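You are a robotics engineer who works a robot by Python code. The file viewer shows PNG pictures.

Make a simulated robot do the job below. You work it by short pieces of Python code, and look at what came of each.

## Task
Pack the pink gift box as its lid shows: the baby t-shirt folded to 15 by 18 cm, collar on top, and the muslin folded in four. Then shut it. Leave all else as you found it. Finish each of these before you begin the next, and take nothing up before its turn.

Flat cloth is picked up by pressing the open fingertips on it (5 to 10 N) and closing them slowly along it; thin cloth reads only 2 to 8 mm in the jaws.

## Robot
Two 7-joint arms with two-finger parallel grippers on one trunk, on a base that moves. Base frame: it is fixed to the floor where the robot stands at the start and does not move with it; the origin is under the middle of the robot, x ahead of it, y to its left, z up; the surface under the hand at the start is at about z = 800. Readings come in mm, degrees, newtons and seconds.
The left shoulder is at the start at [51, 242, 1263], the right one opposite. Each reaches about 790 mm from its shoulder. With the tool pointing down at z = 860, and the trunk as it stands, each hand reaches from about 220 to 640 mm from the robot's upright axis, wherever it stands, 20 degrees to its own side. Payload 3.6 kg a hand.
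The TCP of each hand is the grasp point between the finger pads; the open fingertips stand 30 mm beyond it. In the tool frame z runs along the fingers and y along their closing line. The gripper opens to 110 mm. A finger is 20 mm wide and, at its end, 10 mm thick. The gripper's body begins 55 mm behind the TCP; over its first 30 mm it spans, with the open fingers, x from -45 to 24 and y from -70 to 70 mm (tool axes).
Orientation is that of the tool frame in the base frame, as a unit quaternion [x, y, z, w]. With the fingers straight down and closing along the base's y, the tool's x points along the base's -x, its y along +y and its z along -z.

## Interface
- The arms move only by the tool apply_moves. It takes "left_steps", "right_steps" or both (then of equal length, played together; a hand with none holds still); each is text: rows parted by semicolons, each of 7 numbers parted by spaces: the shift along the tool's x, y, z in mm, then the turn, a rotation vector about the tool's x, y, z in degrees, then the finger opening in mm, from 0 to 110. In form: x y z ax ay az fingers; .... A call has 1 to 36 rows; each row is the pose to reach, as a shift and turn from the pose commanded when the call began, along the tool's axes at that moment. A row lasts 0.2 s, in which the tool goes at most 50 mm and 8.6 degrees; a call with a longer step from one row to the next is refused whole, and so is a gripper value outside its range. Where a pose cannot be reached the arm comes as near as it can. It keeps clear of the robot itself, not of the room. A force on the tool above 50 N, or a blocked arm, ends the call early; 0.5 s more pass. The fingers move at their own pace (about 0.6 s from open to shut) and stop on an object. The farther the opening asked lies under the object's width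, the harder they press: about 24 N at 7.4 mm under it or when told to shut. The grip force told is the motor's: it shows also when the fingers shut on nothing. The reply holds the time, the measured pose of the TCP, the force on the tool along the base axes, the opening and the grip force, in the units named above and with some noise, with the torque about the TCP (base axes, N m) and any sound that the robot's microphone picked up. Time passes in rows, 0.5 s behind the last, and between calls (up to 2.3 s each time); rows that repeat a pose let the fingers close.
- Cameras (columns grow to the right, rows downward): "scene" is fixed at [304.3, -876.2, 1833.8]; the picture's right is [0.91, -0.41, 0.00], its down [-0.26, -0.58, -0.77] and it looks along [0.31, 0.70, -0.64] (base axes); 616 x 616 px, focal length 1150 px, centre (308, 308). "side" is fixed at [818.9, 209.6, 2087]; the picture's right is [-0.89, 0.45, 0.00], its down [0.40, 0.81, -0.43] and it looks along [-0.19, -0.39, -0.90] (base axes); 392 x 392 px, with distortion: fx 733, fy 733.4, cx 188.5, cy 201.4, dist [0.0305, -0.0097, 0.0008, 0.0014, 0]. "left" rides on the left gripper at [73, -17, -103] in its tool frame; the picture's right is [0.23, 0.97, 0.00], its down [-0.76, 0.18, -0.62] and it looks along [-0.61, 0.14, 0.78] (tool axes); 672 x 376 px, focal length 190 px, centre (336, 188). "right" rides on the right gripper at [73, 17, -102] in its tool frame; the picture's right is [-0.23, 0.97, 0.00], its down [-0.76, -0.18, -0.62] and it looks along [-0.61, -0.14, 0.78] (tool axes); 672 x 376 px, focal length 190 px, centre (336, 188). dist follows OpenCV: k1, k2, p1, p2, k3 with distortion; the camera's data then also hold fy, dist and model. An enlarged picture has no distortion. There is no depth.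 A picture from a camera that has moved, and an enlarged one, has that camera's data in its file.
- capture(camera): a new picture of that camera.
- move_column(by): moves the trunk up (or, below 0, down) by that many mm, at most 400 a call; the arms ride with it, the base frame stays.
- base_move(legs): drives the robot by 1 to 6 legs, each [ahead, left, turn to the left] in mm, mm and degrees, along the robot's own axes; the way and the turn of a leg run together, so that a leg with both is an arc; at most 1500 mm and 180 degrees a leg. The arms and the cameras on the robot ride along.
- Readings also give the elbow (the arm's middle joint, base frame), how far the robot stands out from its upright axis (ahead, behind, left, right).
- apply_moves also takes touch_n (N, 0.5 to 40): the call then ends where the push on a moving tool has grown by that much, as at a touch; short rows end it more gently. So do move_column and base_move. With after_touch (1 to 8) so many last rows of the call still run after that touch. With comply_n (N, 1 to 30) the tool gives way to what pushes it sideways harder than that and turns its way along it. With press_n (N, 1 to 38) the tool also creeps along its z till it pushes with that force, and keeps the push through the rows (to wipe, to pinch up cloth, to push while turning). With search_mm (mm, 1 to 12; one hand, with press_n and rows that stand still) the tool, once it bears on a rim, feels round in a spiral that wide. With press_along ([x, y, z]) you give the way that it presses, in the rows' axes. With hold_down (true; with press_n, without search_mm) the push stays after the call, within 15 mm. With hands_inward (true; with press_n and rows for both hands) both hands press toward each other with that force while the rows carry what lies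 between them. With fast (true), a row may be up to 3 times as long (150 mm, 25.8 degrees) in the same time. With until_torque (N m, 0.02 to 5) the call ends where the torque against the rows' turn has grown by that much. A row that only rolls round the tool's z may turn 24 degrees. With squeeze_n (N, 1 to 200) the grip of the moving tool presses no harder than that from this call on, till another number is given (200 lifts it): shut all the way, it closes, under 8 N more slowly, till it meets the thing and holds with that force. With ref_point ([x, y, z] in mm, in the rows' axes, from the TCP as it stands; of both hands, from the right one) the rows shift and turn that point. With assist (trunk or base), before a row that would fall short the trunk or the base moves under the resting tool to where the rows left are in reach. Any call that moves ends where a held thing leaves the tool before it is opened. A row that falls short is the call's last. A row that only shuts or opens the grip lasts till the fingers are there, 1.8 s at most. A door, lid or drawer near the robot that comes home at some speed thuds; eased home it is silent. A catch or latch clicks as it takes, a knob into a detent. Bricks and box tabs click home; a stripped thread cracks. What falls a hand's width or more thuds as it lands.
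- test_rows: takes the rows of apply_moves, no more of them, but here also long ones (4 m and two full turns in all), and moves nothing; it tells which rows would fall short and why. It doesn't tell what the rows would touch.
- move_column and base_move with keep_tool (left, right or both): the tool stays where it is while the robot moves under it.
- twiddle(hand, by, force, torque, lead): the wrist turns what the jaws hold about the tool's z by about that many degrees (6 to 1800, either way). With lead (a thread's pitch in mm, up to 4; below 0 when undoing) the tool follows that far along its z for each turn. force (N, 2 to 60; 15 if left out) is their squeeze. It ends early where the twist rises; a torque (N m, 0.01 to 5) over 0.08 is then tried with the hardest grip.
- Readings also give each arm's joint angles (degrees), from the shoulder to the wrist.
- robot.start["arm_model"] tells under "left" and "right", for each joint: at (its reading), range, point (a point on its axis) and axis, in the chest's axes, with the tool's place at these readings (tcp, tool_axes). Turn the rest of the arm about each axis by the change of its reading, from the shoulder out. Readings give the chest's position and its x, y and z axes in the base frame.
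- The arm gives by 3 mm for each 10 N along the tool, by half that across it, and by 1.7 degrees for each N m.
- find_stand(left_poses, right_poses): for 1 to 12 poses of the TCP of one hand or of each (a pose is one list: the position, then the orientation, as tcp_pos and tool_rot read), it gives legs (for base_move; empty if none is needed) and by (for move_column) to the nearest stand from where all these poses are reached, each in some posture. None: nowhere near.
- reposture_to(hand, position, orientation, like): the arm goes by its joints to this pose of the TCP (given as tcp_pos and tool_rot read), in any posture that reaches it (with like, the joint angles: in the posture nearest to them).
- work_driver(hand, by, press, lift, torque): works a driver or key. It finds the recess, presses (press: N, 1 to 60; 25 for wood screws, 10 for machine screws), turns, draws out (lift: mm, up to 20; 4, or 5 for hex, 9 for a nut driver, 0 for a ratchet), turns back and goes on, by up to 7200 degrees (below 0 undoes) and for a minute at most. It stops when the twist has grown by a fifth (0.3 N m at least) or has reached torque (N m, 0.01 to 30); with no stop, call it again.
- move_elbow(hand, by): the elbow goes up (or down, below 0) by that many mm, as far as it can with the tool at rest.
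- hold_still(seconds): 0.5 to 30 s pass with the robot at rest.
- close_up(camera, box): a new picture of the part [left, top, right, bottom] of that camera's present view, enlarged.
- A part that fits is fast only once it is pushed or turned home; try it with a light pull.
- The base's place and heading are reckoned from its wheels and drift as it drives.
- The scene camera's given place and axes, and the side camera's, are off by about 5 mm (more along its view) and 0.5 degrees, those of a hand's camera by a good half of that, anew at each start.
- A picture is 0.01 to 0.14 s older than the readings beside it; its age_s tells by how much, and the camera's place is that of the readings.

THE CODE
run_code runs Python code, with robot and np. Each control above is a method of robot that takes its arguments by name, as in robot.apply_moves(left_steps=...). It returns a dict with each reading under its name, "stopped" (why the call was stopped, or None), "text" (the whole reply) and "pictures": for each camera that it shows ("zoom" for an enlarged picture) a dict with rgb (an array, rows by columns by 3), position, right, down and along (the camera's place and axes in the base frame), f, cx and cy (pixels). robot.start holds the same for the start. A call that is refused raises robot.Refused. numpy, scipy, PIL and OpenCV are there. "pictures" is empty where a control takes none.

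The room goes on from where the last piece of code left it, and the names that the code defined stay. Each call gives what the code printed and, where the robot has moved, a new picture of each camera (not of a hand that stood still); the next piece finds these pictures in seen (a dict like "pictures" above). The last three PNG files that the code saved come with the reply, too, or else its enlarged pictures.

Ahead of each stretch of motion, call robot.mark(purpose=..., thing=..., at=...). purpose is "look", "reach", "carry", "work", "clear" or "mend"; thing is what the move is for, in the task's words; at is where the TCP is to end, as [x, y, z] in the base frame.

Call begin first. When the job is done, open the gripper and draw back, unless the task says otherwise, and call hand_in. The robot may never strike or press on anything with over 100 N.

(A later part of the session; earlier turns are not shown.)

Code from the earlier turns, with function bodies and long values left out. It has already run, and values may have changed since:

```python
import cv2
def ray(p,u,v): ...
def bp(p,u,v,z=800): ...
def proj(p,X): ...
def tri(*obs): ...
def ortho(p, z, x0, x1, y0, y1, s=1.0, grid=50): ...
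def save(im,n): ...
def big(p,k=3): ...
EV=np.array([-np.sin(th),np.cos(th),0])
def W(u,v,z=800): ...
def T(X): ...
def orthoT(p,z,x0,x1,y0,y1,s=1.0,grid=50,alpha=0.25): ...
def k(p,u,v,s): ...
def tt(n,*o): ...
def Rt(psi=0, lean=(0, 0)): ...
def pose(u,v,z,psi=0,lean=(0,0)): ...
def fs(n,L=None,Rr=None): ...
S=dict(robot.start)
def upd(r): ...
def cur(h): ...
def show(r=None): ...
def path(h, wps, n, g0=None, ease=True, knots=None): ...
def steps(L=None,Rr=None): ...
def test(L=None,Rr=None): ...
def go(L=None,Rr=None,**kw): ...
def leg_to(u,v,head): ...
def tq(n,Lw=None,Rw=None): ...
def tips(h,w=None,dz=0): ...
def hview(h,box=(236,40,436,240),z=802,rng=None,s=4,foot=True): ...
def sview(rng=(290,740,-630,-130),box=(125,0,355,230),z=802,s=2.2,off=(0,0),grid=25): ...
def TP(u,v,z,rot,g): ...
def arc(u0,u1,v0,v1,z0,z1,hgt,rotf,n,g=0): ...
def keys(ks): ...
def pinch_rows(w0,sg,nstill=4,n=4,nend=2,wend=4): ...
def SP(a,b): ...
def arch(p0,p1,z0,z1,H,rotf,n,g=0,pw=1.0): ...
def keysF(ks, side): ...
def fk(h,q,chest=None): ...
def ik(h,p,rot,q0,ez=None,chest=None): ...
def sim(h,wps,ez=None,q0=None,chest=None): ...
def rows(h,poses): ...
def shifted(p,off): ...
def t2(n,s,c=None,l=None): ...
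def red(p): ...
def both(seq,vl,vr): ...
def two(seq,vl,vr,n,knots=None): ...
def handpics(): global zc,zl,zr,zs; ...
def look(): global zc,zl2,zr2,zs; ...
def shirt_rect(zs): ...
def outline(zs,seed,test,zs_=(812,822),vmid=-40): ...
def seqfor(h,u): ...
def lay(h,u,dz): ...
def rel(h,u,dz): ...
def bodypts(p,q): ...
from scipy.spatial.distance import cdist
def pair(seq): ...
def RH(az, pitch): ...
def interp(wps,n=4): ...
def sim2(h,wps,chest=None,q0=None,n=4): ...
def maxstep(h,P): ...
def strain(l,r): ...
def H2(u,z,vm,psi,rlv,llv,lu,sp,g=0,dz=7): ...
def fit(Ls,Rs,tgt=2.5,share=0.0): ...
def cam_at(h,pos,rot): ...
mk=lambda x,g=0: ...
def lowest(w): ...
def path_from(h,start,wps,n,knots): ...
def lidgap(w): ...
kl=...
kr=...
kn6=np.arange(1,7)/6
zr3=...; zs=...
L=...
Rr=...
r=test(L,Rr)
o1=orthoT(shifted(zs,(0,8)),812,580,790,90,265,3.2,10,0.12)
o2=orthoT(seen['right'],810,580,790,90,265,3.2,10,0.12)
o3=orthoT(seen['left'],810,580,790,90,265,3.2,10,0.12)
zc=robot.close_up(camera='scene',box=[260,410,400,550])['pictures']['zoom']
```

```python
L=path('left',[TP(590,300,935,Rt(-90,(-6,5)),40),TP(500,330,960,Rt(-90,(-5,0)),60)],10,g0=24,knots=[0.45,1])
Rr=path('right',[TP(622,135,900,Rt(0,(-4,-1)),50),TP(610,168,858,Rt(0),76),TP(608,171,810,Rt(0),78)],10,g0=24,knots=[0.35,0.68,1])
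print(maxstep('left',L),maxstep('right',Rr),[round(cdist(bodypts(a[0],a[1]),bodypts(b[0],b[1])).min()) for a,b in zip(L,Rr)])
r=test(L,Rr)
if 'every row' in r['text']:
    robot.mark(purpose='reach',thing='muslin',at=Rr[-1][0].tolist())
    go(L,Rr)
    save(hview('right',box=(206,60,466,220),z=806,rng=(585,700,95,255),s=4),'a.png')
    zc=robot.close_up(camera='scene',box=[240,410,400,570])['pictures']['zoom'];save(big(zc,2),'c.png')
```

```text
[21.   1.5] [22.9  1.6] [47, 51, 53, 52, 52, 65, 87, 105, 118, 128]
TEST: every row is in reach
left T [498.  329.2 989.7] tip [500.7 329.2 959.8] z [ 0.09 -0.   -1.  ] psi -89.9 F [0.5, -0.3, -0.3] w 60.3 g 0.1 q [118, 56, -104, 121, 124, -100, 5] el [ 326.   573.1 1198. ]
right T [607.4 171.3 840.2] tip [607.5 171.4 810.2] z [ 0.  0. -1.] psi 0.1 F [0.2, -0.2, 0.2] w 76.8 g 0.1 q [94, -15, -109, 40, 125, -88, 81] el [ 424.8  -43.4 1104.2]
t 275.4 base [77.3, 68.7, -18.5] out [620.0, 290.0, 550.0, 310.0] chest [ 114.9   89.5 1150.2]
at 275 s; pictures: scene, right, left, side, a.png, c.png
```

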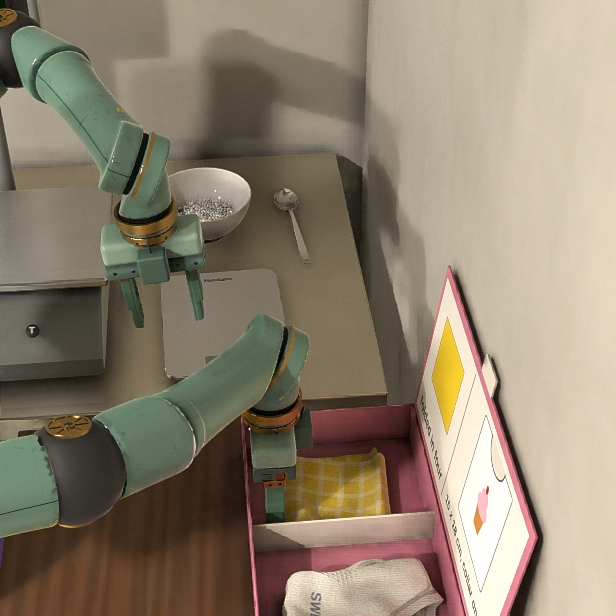

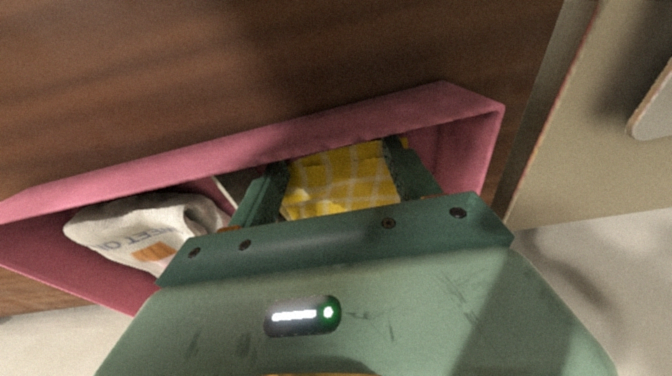

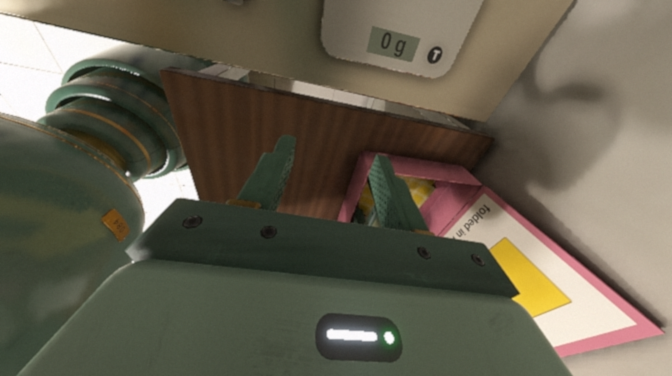

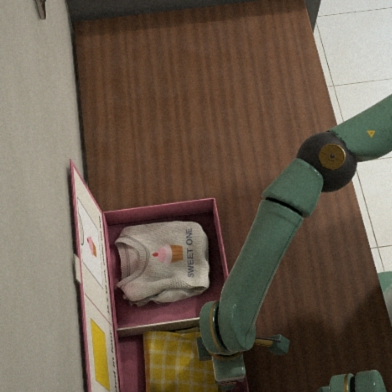

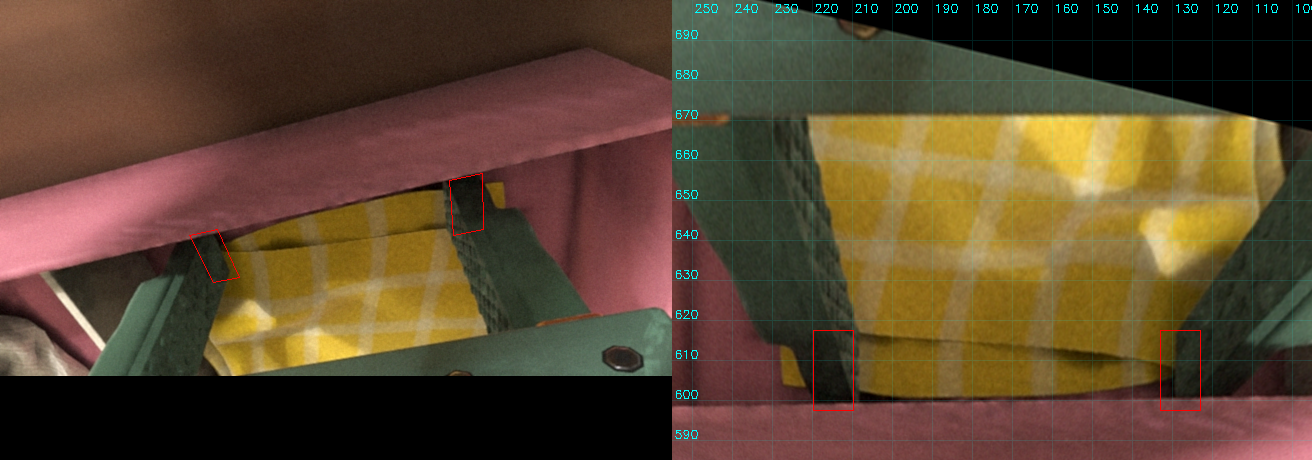

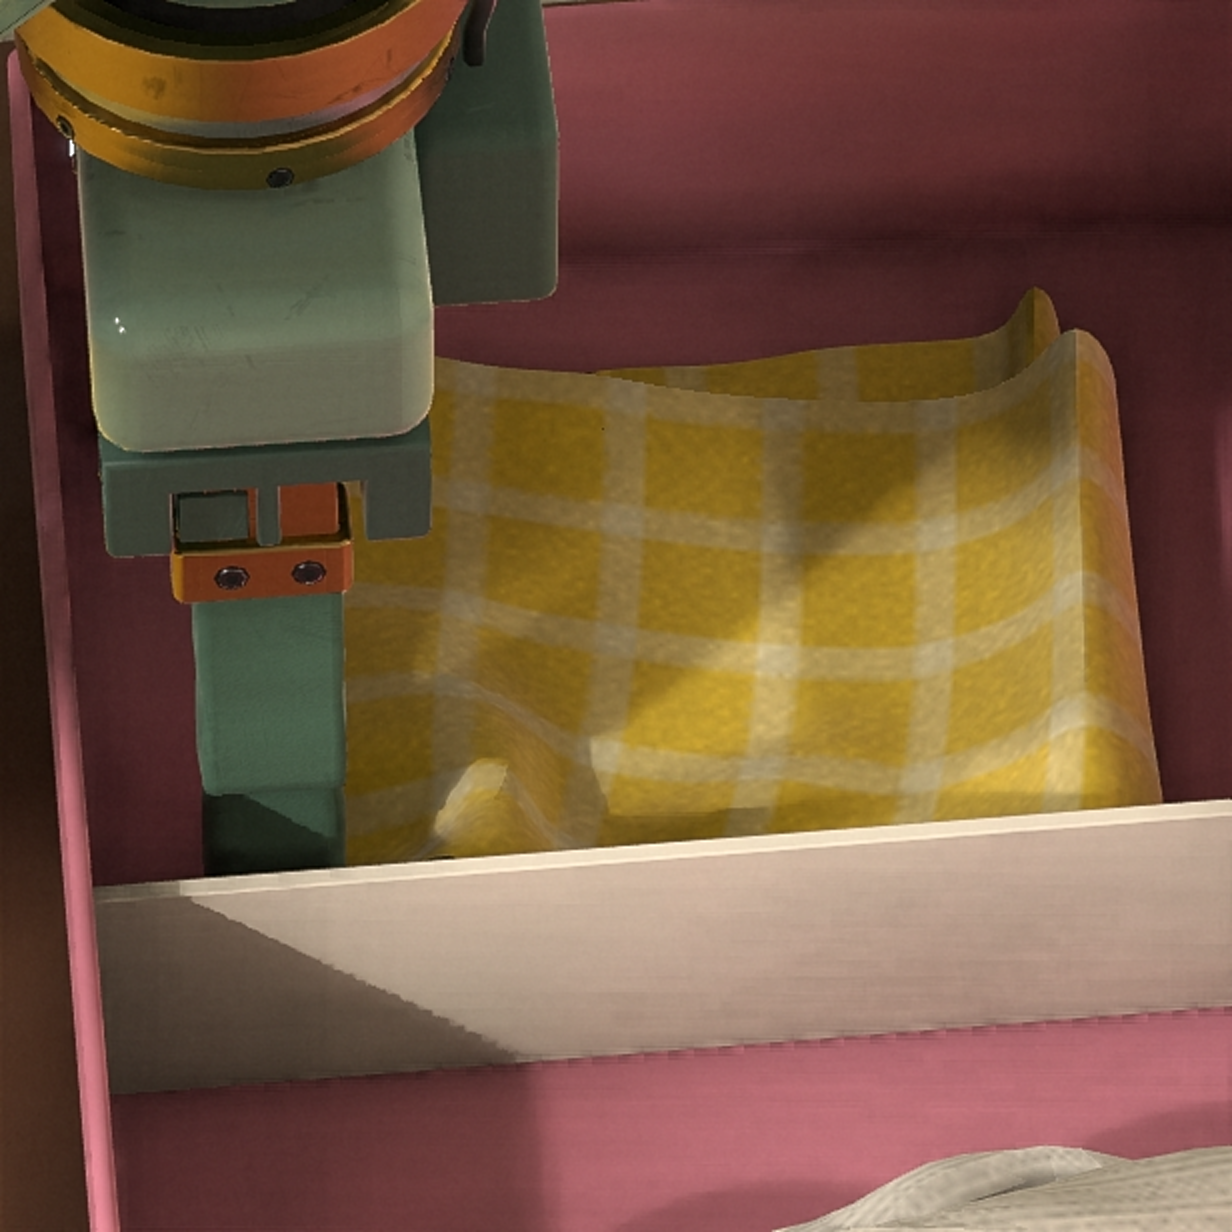

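```python
robot.mark(purpose='work',thing='muslin',at=W(624,169,834).tolist())
rw='; '.join('%.1f %.1f 0 0 0 0 78'%xy for xy in [(-1,3),(-1,3),(-1,3),(-1,3),(-4,2),(-8,0.7),(-12,-0.7),(-15,-1.5),(-17,-2)])
r=upd(robot.apply_moves(right_steps=rw,press_n=2.5));show(r)
c=T(cur('right')[0])
Rr=keys([(0,c[0],c[1],c[2]-30,0,0,0,78),(1,c[0],c[1],c[2]-24,0,0,0,78),(1,c[0],c[1],c[2]-8,0,0,0,78),(2,c[0]-3,c[1]-6,868,0,-3,0,74),(3,c[0]-3,c[1]-50,915,0,-10,0,60)])
robot.mark(purpose='clear',thing='muslin',at=Rr[-1][0].tolist())
go(None,Rr)
zs=robot.close_up(camera='side',box=[105,282,255,392])['pictures']['zoom']
zr3=robot.close_up(camera='right',box=[265,30,505,215])['pictures']['zoom'];save(big(zr3,2),'b.png')
o1=orthoT(shifted(zs,(0,8)),812,580,790,90,265,3.5,10,0.12);o2=orthoT(zr3,810,580,790,90,265,3.5,10,0.12)
save(np.hstack([o1,o2]),'a.png')
zc=robot.close_up(camera='scene',box=[260,410,400,550])['pictures']['zoom'];save(big(zc,2),'c.png')
```

```text
left T [497.5 329.3 990.2] tip [500.2 329.2 960.3] z [ 0.09 -0.   -1.  ] psi -89.9 F [0.3, -0.3, -0.2] w 60.3 g 0.1 q [118, 56, -104, 121, 125, -100, 5] el [ 325.1  572.7 1198.9]
right T [623.9 168.9 833. ] tip [624. 169. 803.] z [ 0.  0. -1.] psi 0.1 F [-0.5, 0.4, 2.8] w 76.8 g 0.2 q [91, -20, -107, 27, 125, -90, 74] el [ 412.1  -18.  1091.2]
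t 277.5 base [77.3, 68.7, -18.5] out [630.0, 290.0, 550.0, 310.0] chest [ 114.6   89.5 1150.3]
left T [497.7 329.3 989.9] tip [500.4 329.3 960. ] z [ 0.09 -0.   -1.  ] psi -89.9 F [0.2, -0.6, -0.3] w 60.3 g 0.0 q [118, 56, -104, 121, 125, -100, 5] el [ 325.9  574.  1198. ]
right T [616.7 119.4 943.4] tip [621.8 119.4 913.8] z [ 0.17 -0.   -0.99] psi 0.1 F [0.3, 0.3, 0.4] w 60.0 g 0.1 q [110, 1, -108, 70, 121, -87, 94] el [ 444.4 -127.7 1187.8]
t 279.3 base [77.2, 68.7, -18.5] out [600.0, 290.0, 550.0, 300.0] chest [ 115.1   89.4 1148.9]
at 279 s; pictures: scene, right, side, b.png, a.png, c.png
```

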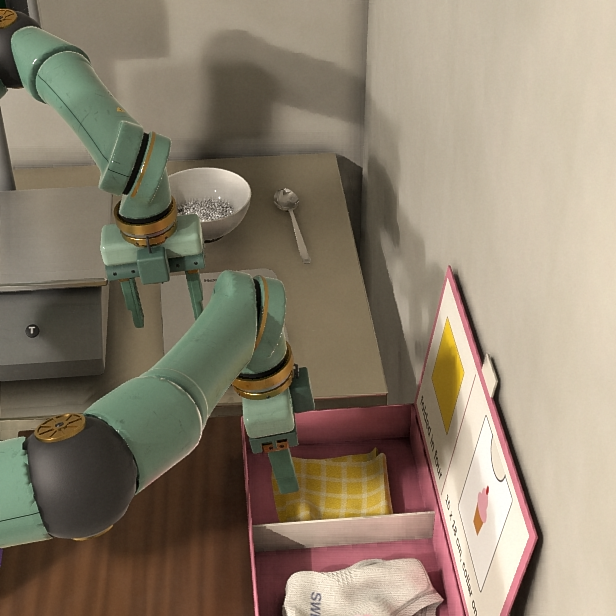

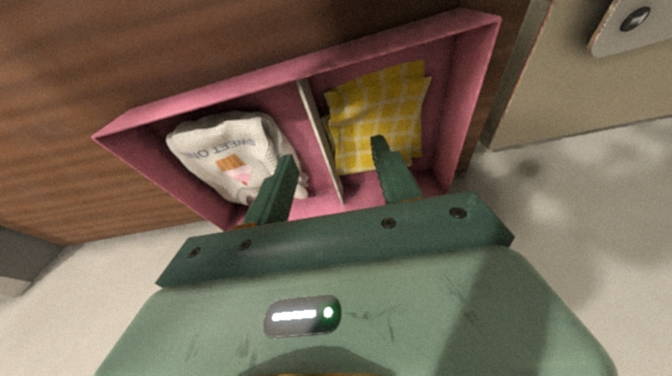

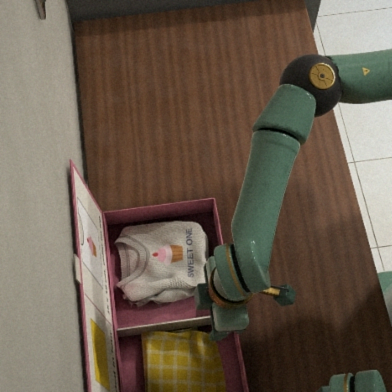

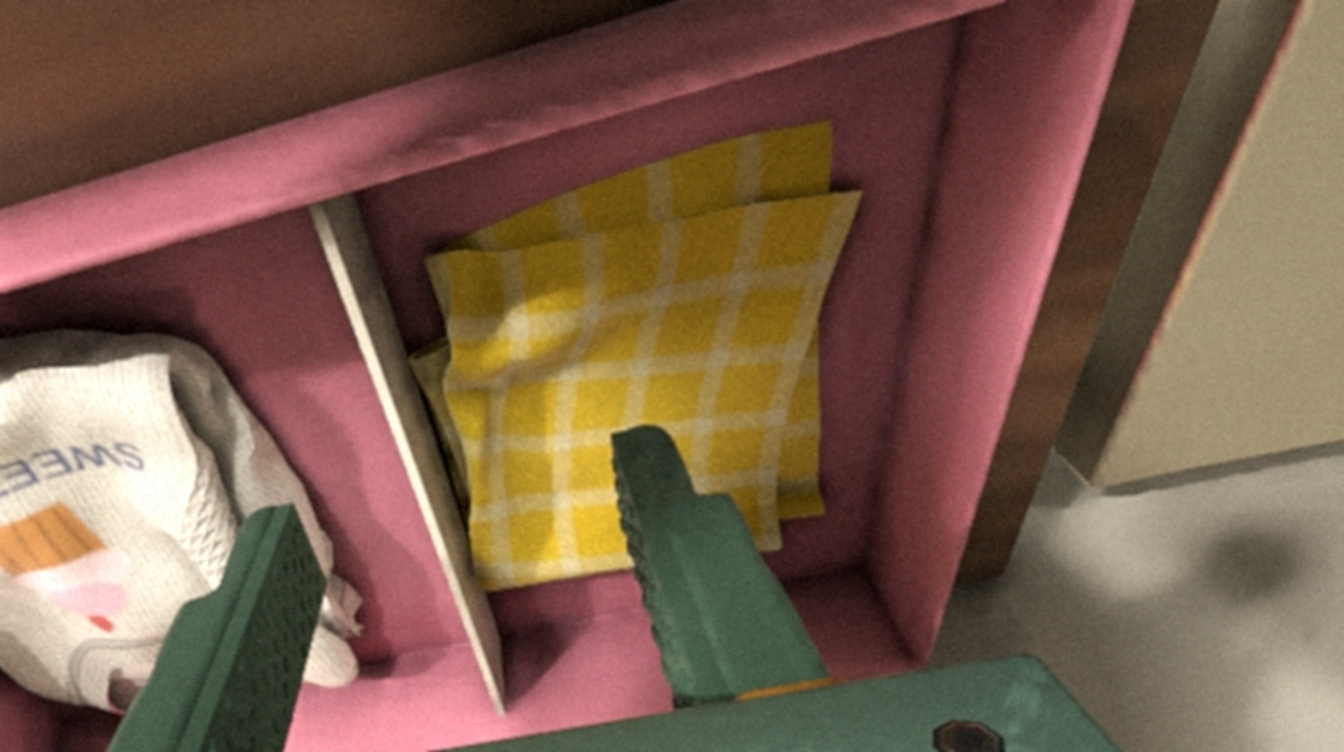

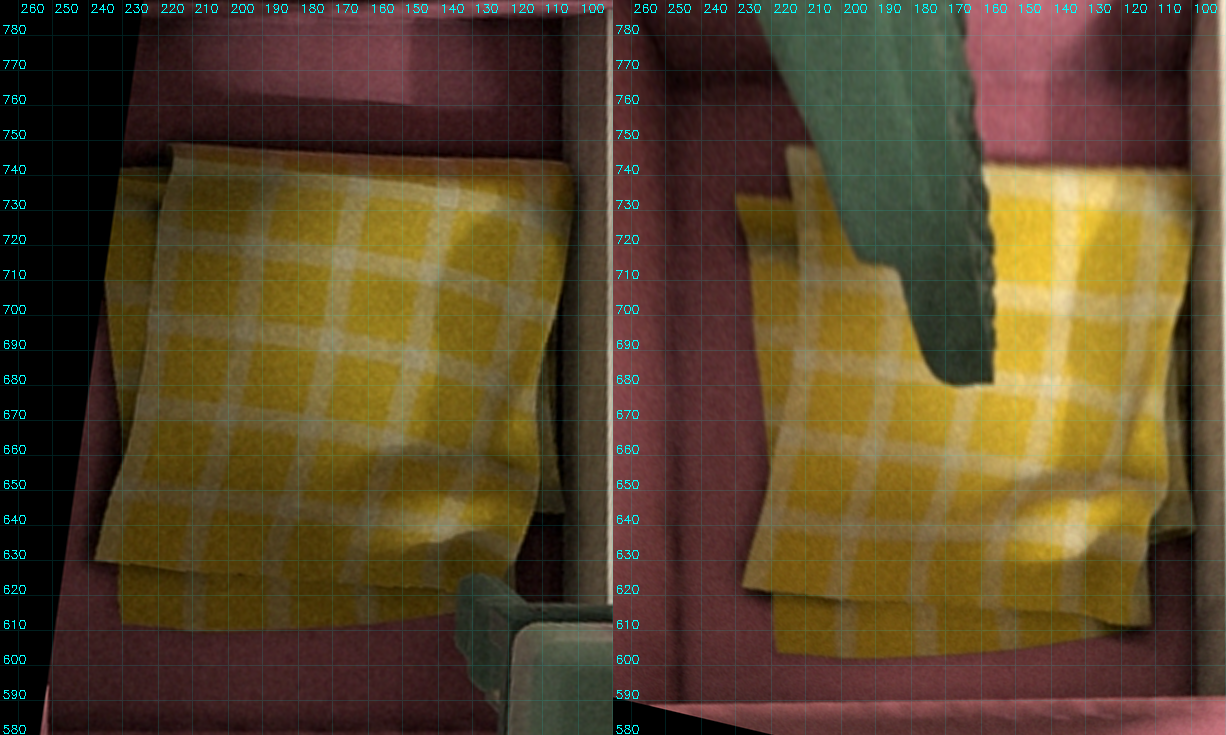

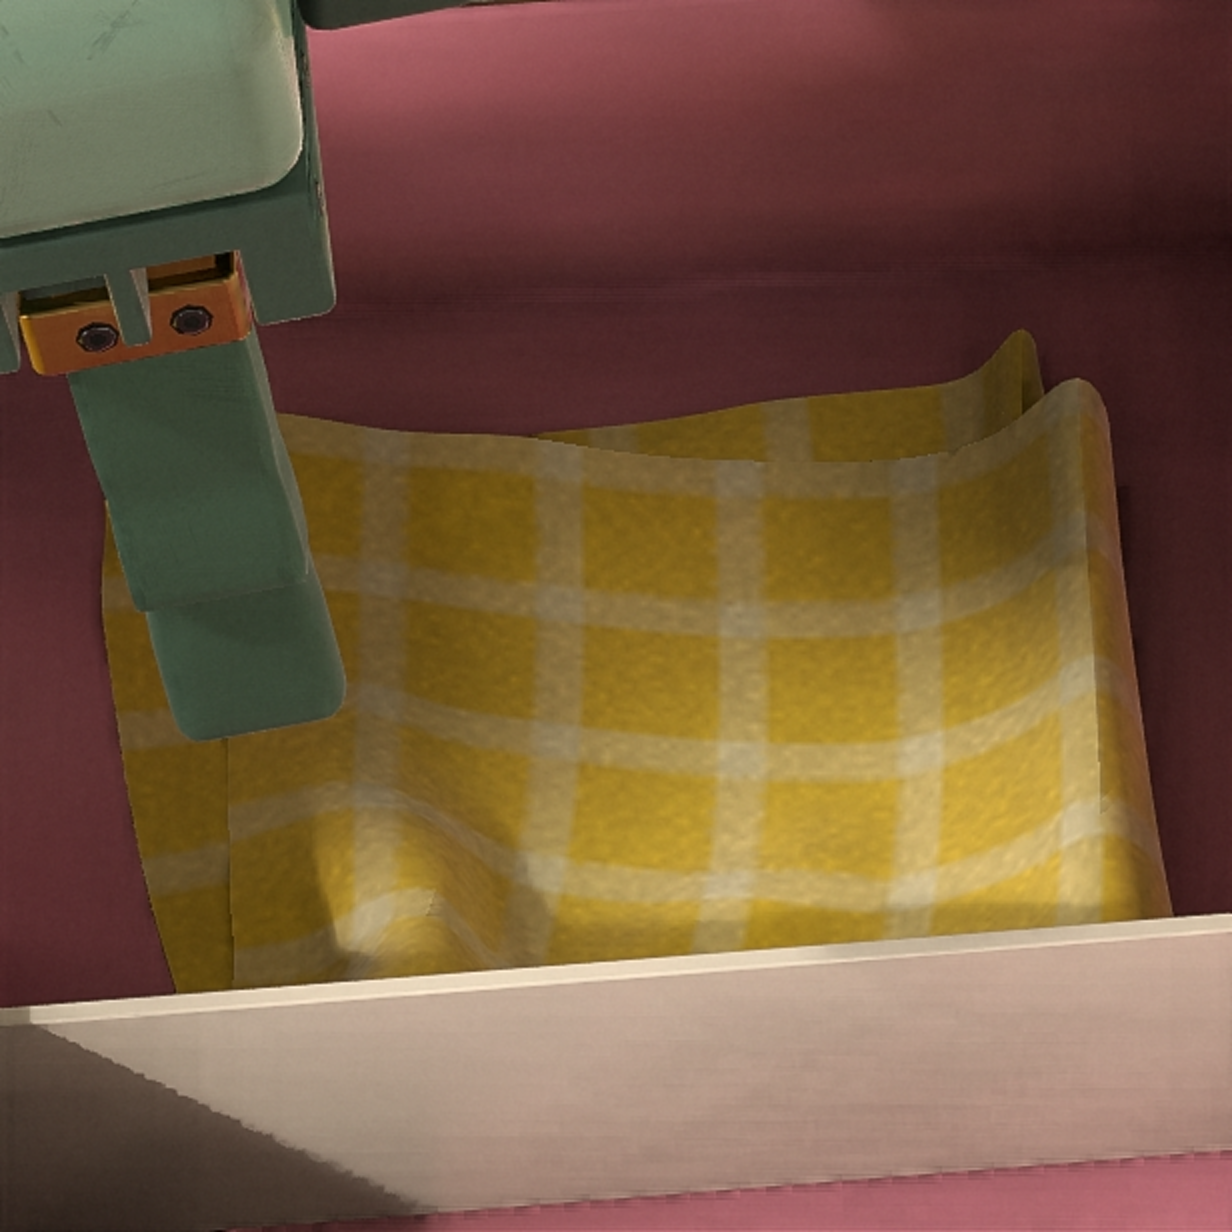

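```python
zsS=shifted(zs,(0,8))
im=cv2.GaussianBlur(zsS['rgb'],(3,3),0).astype(float)
m=((im[...,1]>1.45*im[...,2])&(im[...,1]>0.62*im[...,0])&(im[...,1]>35)).astype('u1')
m=cv2.morphologyEx(m,cv2.MORPH_CLOSE,np.ones((7,7),'u1'));m=cv2.morphologyEx(m,cv2.MORPH_OPEN,np.ones((3,3),'u1'))
n,lab,st,ce=cv2.connectedComponentsWithStats(m);c=proj(zsS,W(690,190,810))[0].astype(int)
cs=max(cv2.findContours((lab==lab[c[1],c[0]]).astype('u1'),cv2.RETR_EXTERNAL,cv2.CHAIN_APPROX_NONE)[0],key=len)[:,0]
P=np.array([T(bp(zsS,x,y,810))[:2] for x,y in cs]);zz=np.where((P[:,0]>725)|(P[:,1]<125),814,806)
P=np.array([T(bp(zsS,x,y,z))[:2] for (x,y),z in zip(cs,zz)]).astype('f4')
rc=cv2.minAreaRect(P);print('rect',np.round(rc[1]),round(rc[2],1),P.min(0),P.max(0),'area',cv2.contourArea(P),cv2.contourArea(P)/250**2)
v=zsS['rgb'].copy();cv2.polylines(v,[cs.astype(np.int32)],True,(0,255,255),1);save(cv2.resize(v,None,fx=2,fy=2),'a.png')
zt=robot.close_up(camera='scene',box=[440,320,540,420])['pictures']['zoom'];save(zt['rgb'],'b.png')
zt2=robot.close_up(camera='side',box=[45,230,115,300])['pictures']['zoom'];save(big(zt2,2),'c.png')
```

```text
rect [142. 139.] 88.7 [609.1  94. ] [748.5 236.9] area 16407.335153425345 0.2625173624548055
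at 279 s; pictures: a.png, b.png, c.png
```

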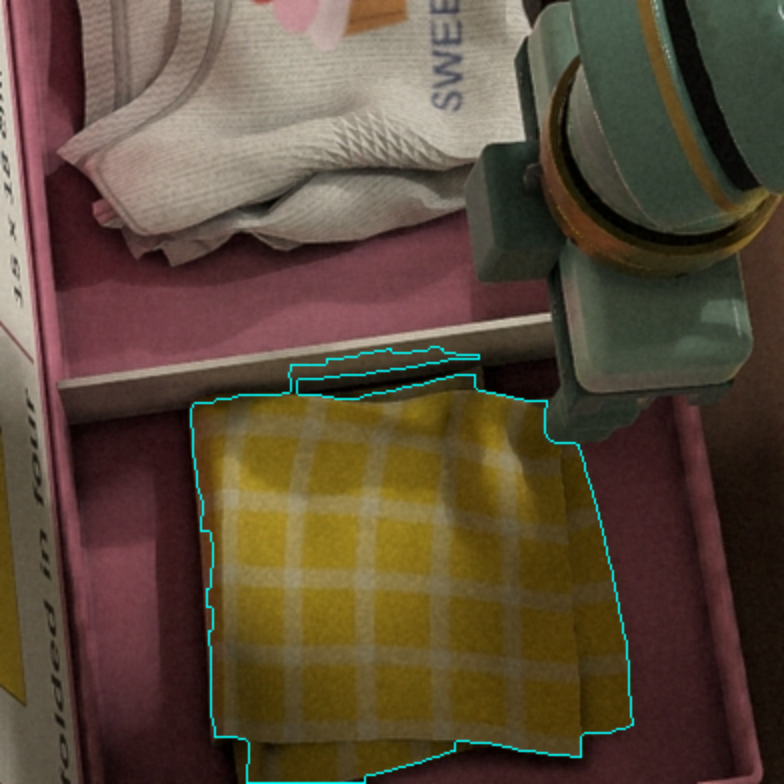

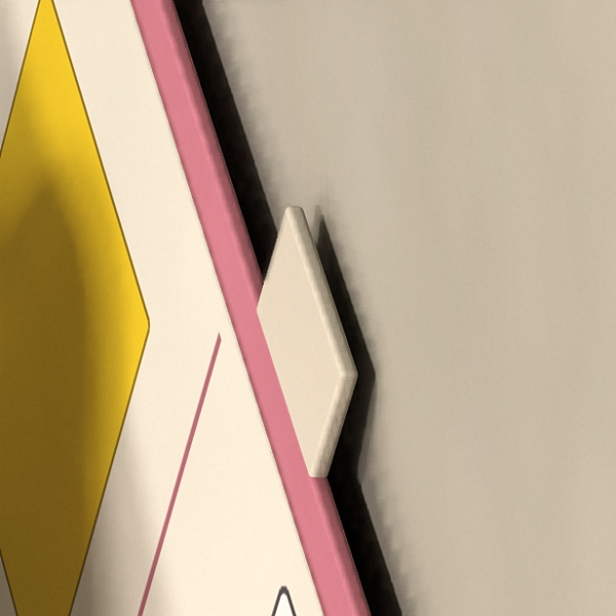

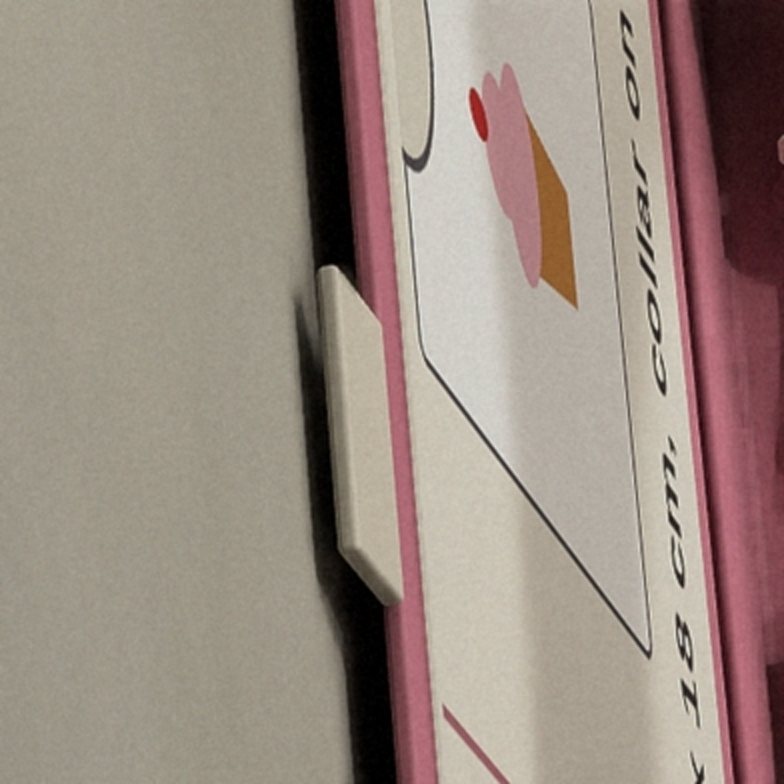

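```python
pl=robot.capture(camera='left')['pictures']['left']
tt('tab top right',k(zt,355,374,1),k(shifted(zt2,(0,0)),328,266,2));tt('tab top left',k(zt,294,207,1),k(zt2,343,548,2))
def HK(u,z,v,gam,g):
    # pose from the tip edge of the upper finger's pad; fingers point gam below the horizontal
    q=Rt(90,(-(90-gam),0));M=q.as_matrix();up=M[:,1]*np.sign(M[2,1])
    return (W(u,v,z)-30*M[:,2]-up*g/2,q,g)
Rr=path('right',[TP(665,92,985,Rt(45,(-30,0)),42),HK(775,1100,70,35,28)],17,g0=60,knots=[0.48,1])
print(maxstep('right',Rr));r=test(None,Rr)
q=sim2('right',[cur('right')+(0,)]+Rr[4::4]+[HK(822,1082,70,35,28),HK(700,1070,70,35,28),HK(600,980,70,35,28),HK(575,860,70,35,28)],n=3)
```

```text
tab top right [ 821.7   39.9 1082.7] [1.1, 1.1]
tab top left [ 821.7   79.2 1082.1] [0.2, 0.2]
[17.7  7.6]
TEST: every row is in reach
[621.8 119.4 913.8] [ 110    1 -108   70  121  -87   94] err 0.0 elbow [ 444.  -127.  1187.7]
[639.3 103.3 947.7] [ 113    4 -107   78  111  -88   78] err 0.0 elbow [ 441.7 -146.1 1206.9]
[672.6  88.7 995.1] [ 116    8 -105   84   99  -86   55] err 0.0 elbow [ 438.  -169.5 1221.7]
[ 724.    75.7 1049.1] [ 118    9 -105   81   87  -84   31] err 0.0 elbow [ 434.4 -171.7 1234.3]
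[ 767.    70.  1088.5] [ 119    9 -105   76   78  -76   11] err 0.0 elbow [ 433.2 -174.3 1237.5]
[ 814.    70.  1070.5] [ 114    4 -105   60   76  -68    0] err 0.0 elbow [ 440.8 -145.2 1211.5]
[ 692.    70.  1058.5] [ 122   14 -108   98   77  -85   30] err 0.0 elbow [ 426.7 -199.2 1248.6]
[592.   70.  968.5] [ 118   11 -116  118   72 -100   60] err 0.0 elbow [ 435.6 -187.6 1224.6]
[567.   70.  848.5] [ 103    6 -126  114   59 -104   72] err 0.0 elbow [ 447.7 -160.  1139.5]
at 279 s; pictures: scene, side
```

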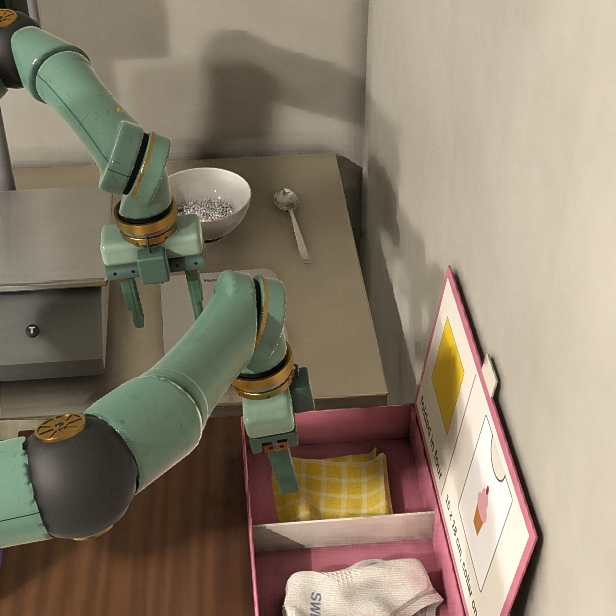

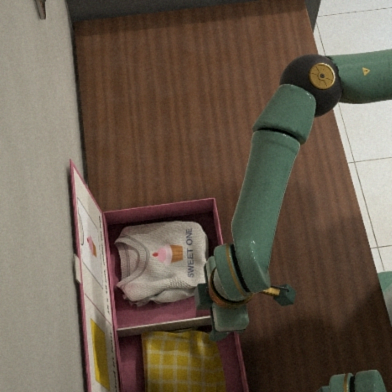

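```python
Rr=path('right',[TP(670,92,992,Rt(45,(-30,0)),42),HK(796,1108,68,35,28)],17,g0=60,knots=[0.48,1])
r=test(None,Rr)
if 'every row' in r['text']:
    robot.mark(purpose='reach',thing='lid of the gift box',at=Rr[-1][0].tolist())
    go(None,Rr)
    zr=robot.close_up(camera='right',box=[255,70,435,200])['pictures']['zoom'];save(big(zr,2),'a.png')
    zt=robot.close_up(camera='scene',box=[430,310,530,410])['pictures']['zoom'];save(big(zt,2),'b.png')
    zt2=robot.close_up(camera='side',box=[50,225,130,305])['pictures']['zoom'];save(big(zt2,2),'c.png')
```

```text
TEST: every row is in reach
left T [497.5 329.5 989.4] tip [500.1 329.4 959.5] z [ 0.09 -0.   -1.  ] psi -89.9 F [0.3, -0.4, -0.4] w 60.3 g 0.0 q [118, 56, -104, 121, 125, -100, 5] el [ 325.7  574.1 1197.1]
right T [ 764.2   67.4 1114. ] tip [ 788.8   67.4 1096.8] z [ 0.82  0.   -0.57] psi 90.1 F [2.3, -0.4, 1.4] w 27.9 g 0.1 q [117, 8, -102, 69, 78, -75, 4] el [ 436.1 -166.2 1227.9]
t 283.3 base [77.3, 68.7, -18.5] out [760.0, 290.0, 550.0, 330.0] chest [ 115.3   89.6 1148.2]
at 283 s; pictures: scene, right, side, a.png, b.png, c.png
```

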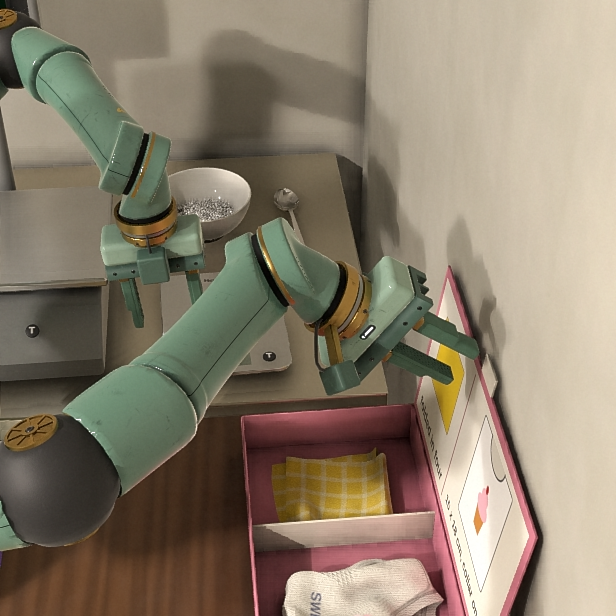

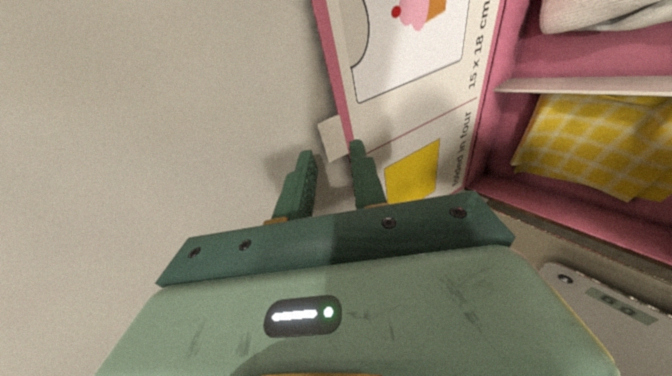

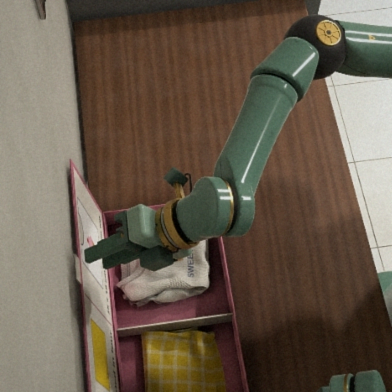

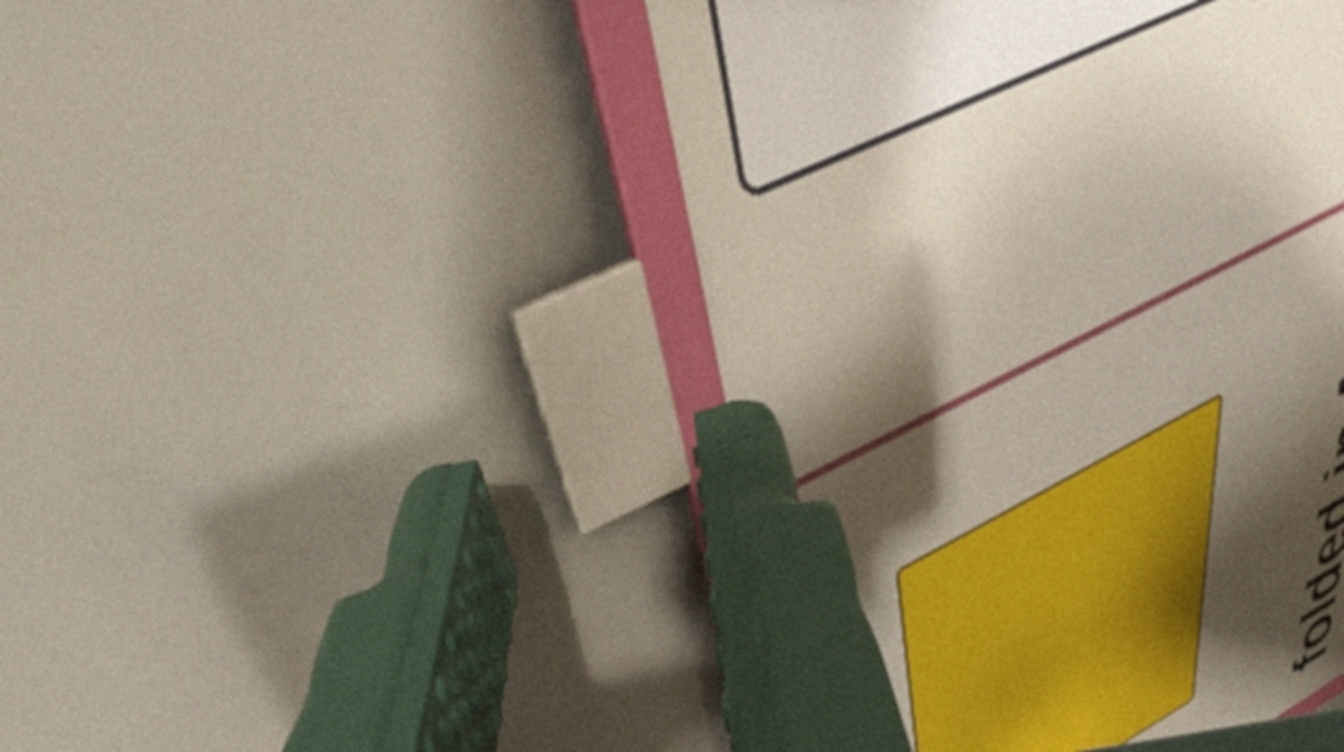

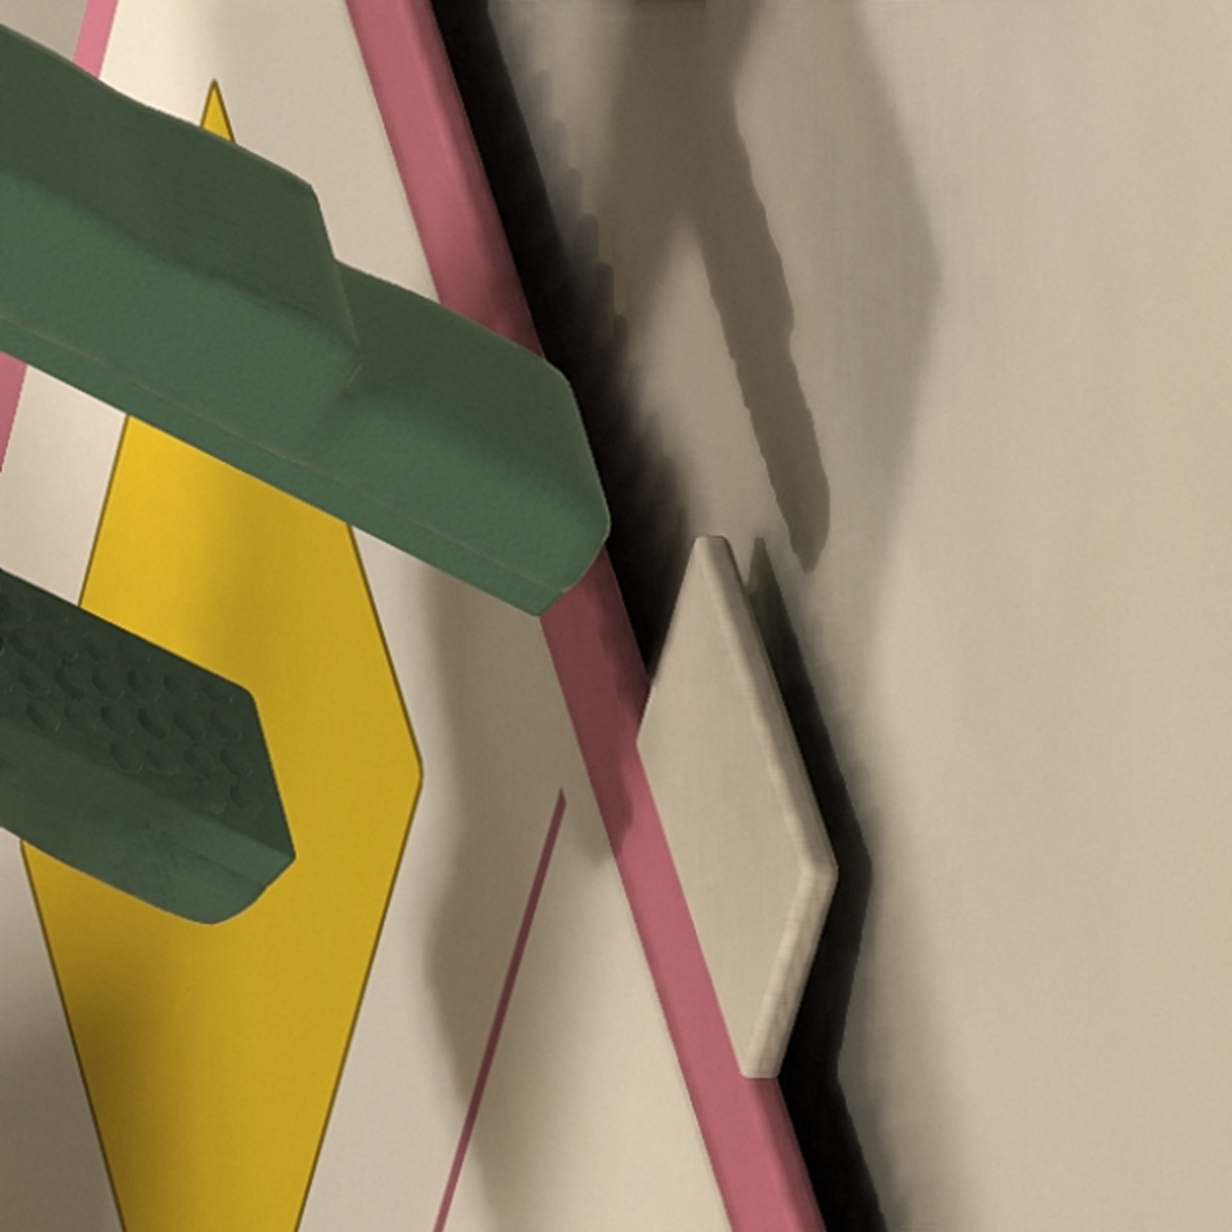

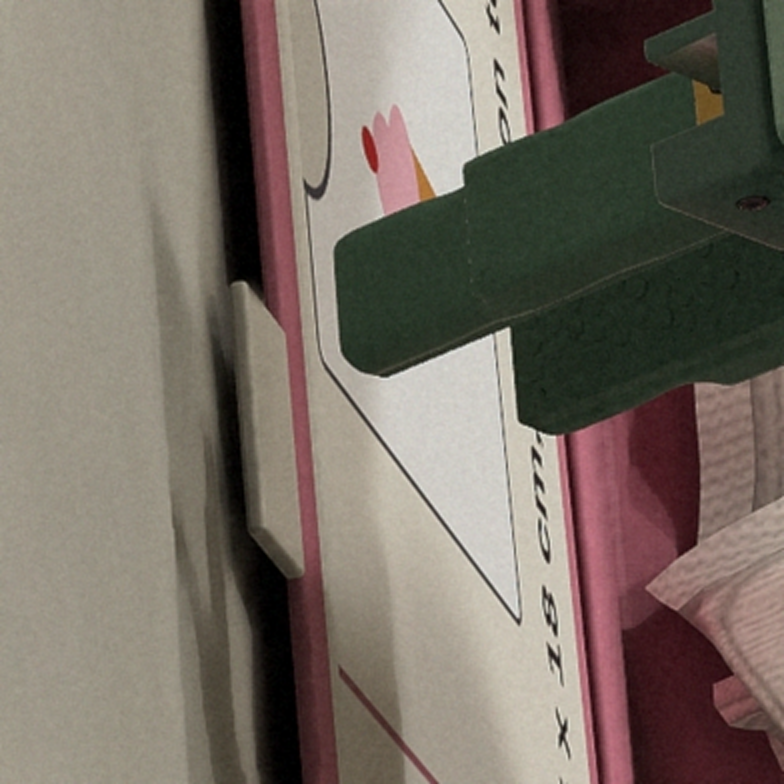

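```python
p,q=cur('right');M=q.as_matrix();up=M[:,1]*np.sign(M[2,1]);w=S['right_grip_width']
K={'UR':p+30*M[:,2]+up*w/2-10*EV,'UL':p+30*M[:,2]+up*w/2+10*EV,'LR':p+30*M[:,2]-up*w/2-10*EV,'LL':p+30*M[:,2]-up*w/2+10*EV}
for n in K: print(n,T(K[n]))
def recal(pic,obs):
    # shift the principal point so that the fingertip corners land where they are seen
    d=np.mean([np.array(k(pic,*px,2)[1:])-proj(pic,K[n])[0] for n,px in obs],0);o=dict(pic);o['cx']=pic['cx']+d[0];o['cy']=pic['cy']+d[1];print(d.round(1));return o
zt_=recal(zt,[('UR',(540,616)),('LR',(296,857)),('LL',(250,692))])
zt2_=recal(zt2,[('UL',(385,377)),('LL',(520,420))])
zr_=recal(zr,[('UR',(477,461)),('UL',(517,580)),('LR',(696,412))])
tt('tab top right front',k(zt_,808,866,2),k(zt2_,243,284,2),k(zr_,516,316,2))
tt('tab top left front',k(zt_,697,540,2),k(zt2_,258,527,2),k(zr_,583,532,2))
tt('tab top right back',k(zt_,837,870,2),k(zt2_,231,285,2))
tt('tab root right',k(zt_,746,1075,2),k(zt2_,283,325,2),k(zr_,640,260,2))
tt('tab root left',k(zt_,637,742,2),k(zt2_,302,573,2))
tt('shadow of the corner on the wall',k(zt_,762,538,2),k(zt2_,229,560,2))
tt('finger shadow tip',k(zt_,810,572,2),k(zt2_,212,570,2))
for px in ((492,92),(470,185)): print('hinge',T(bp(seen['right'],*px,855)))
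```

```text
UR [ 796.8   57.4 1108.2]
UL [ 796.8   77.4 1108.2]
LR [ 780.8   57.4 1085.4]
LL [ 780.8   77.4 1085.4]
[23.2 64.6]
[ -3.6 -27.2]
[-9.8 -5.5]
tab top right front [ 819.2   51.  1086.7] [0.2, 0.2, 0.3]
tab top left front [ 819.2   89.7 1086.1] [0.4, 0.6, 0.5]
tab top right back [ 821.2   50.9 1086.4] [0.3, 0.3]
tab root right [ 816.    50.  1065.4] [0.4, 0.2, 0.3]
tab root left [ 816.    89.7 1065.2] [0.0, 0.0]
shadow of the corner on the wall [ 824.9   92.7 1083.6] [0.3, 0.3]
finger shadow tip [ 828.5   92.5 1079.8] [0.9, 0.9]
hinge [785.5  93.7 855. ]
hinge [782.9 247.4 855. ]
at 283 s; pictures: none, as the robot has not moved
```

```python
Rr=path('right',[HK(814,1098,70,28,28),HK(821.8,1089.5,70,25,28)],5,g0=28,knots=[0.6,1])
robot.mark(purpose='reach',thing='lid of the gift box',at=Rr[-1][0].tolist())
go(None,Rr)
zr=robot.close_up(camera='right',box=[275,110,395,190])['pictures']['zoom'];save(big(zr,2),'a.png')
zt=robot.close_up(camera='scene',box=[450,325,520,395])['pictures']['zoom'];save(zt['rgb'],'b.png')
zt2=robot.close_up(camera='side',box=[55,235,115,295])['pictures']['zoom'];save(big(zt2,2),'c.png')
print(S['right_mean force'] if 'right_mean force' in r else '')
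```

```text
left T [496.4 329.2 990. ] tip [499.1 329.2 960.1] z [ 0.09 -0.   -1.  ] psi -89.9 F [0.5, -0.5, -0.7] w 60.3 g 0.2 q [118, 56, -104, 121, 125, -100, 5] el [ 325.7  574.1 1197.1]
right T [ 786.3   70.4 1091.6] tip [ 813.5   70.4 1078.9] z [ 0.91 -0.   -0.42] psi 89.8 F [-1.2, -0.5, 4.4] w 27.9 g 0.6 q [113, 7, -105, 68, 60, -69, 13] el [ 442.5 -160.  1204.3]
t 284.6 base [77.2, 68.7, -18.5] out [780.0, 290.0, 550.0, 320.0] chest [ 114.4   89.4 1148.7]
at 285 s; pictures: scene, right, side, a.png, b.png, c.png
```

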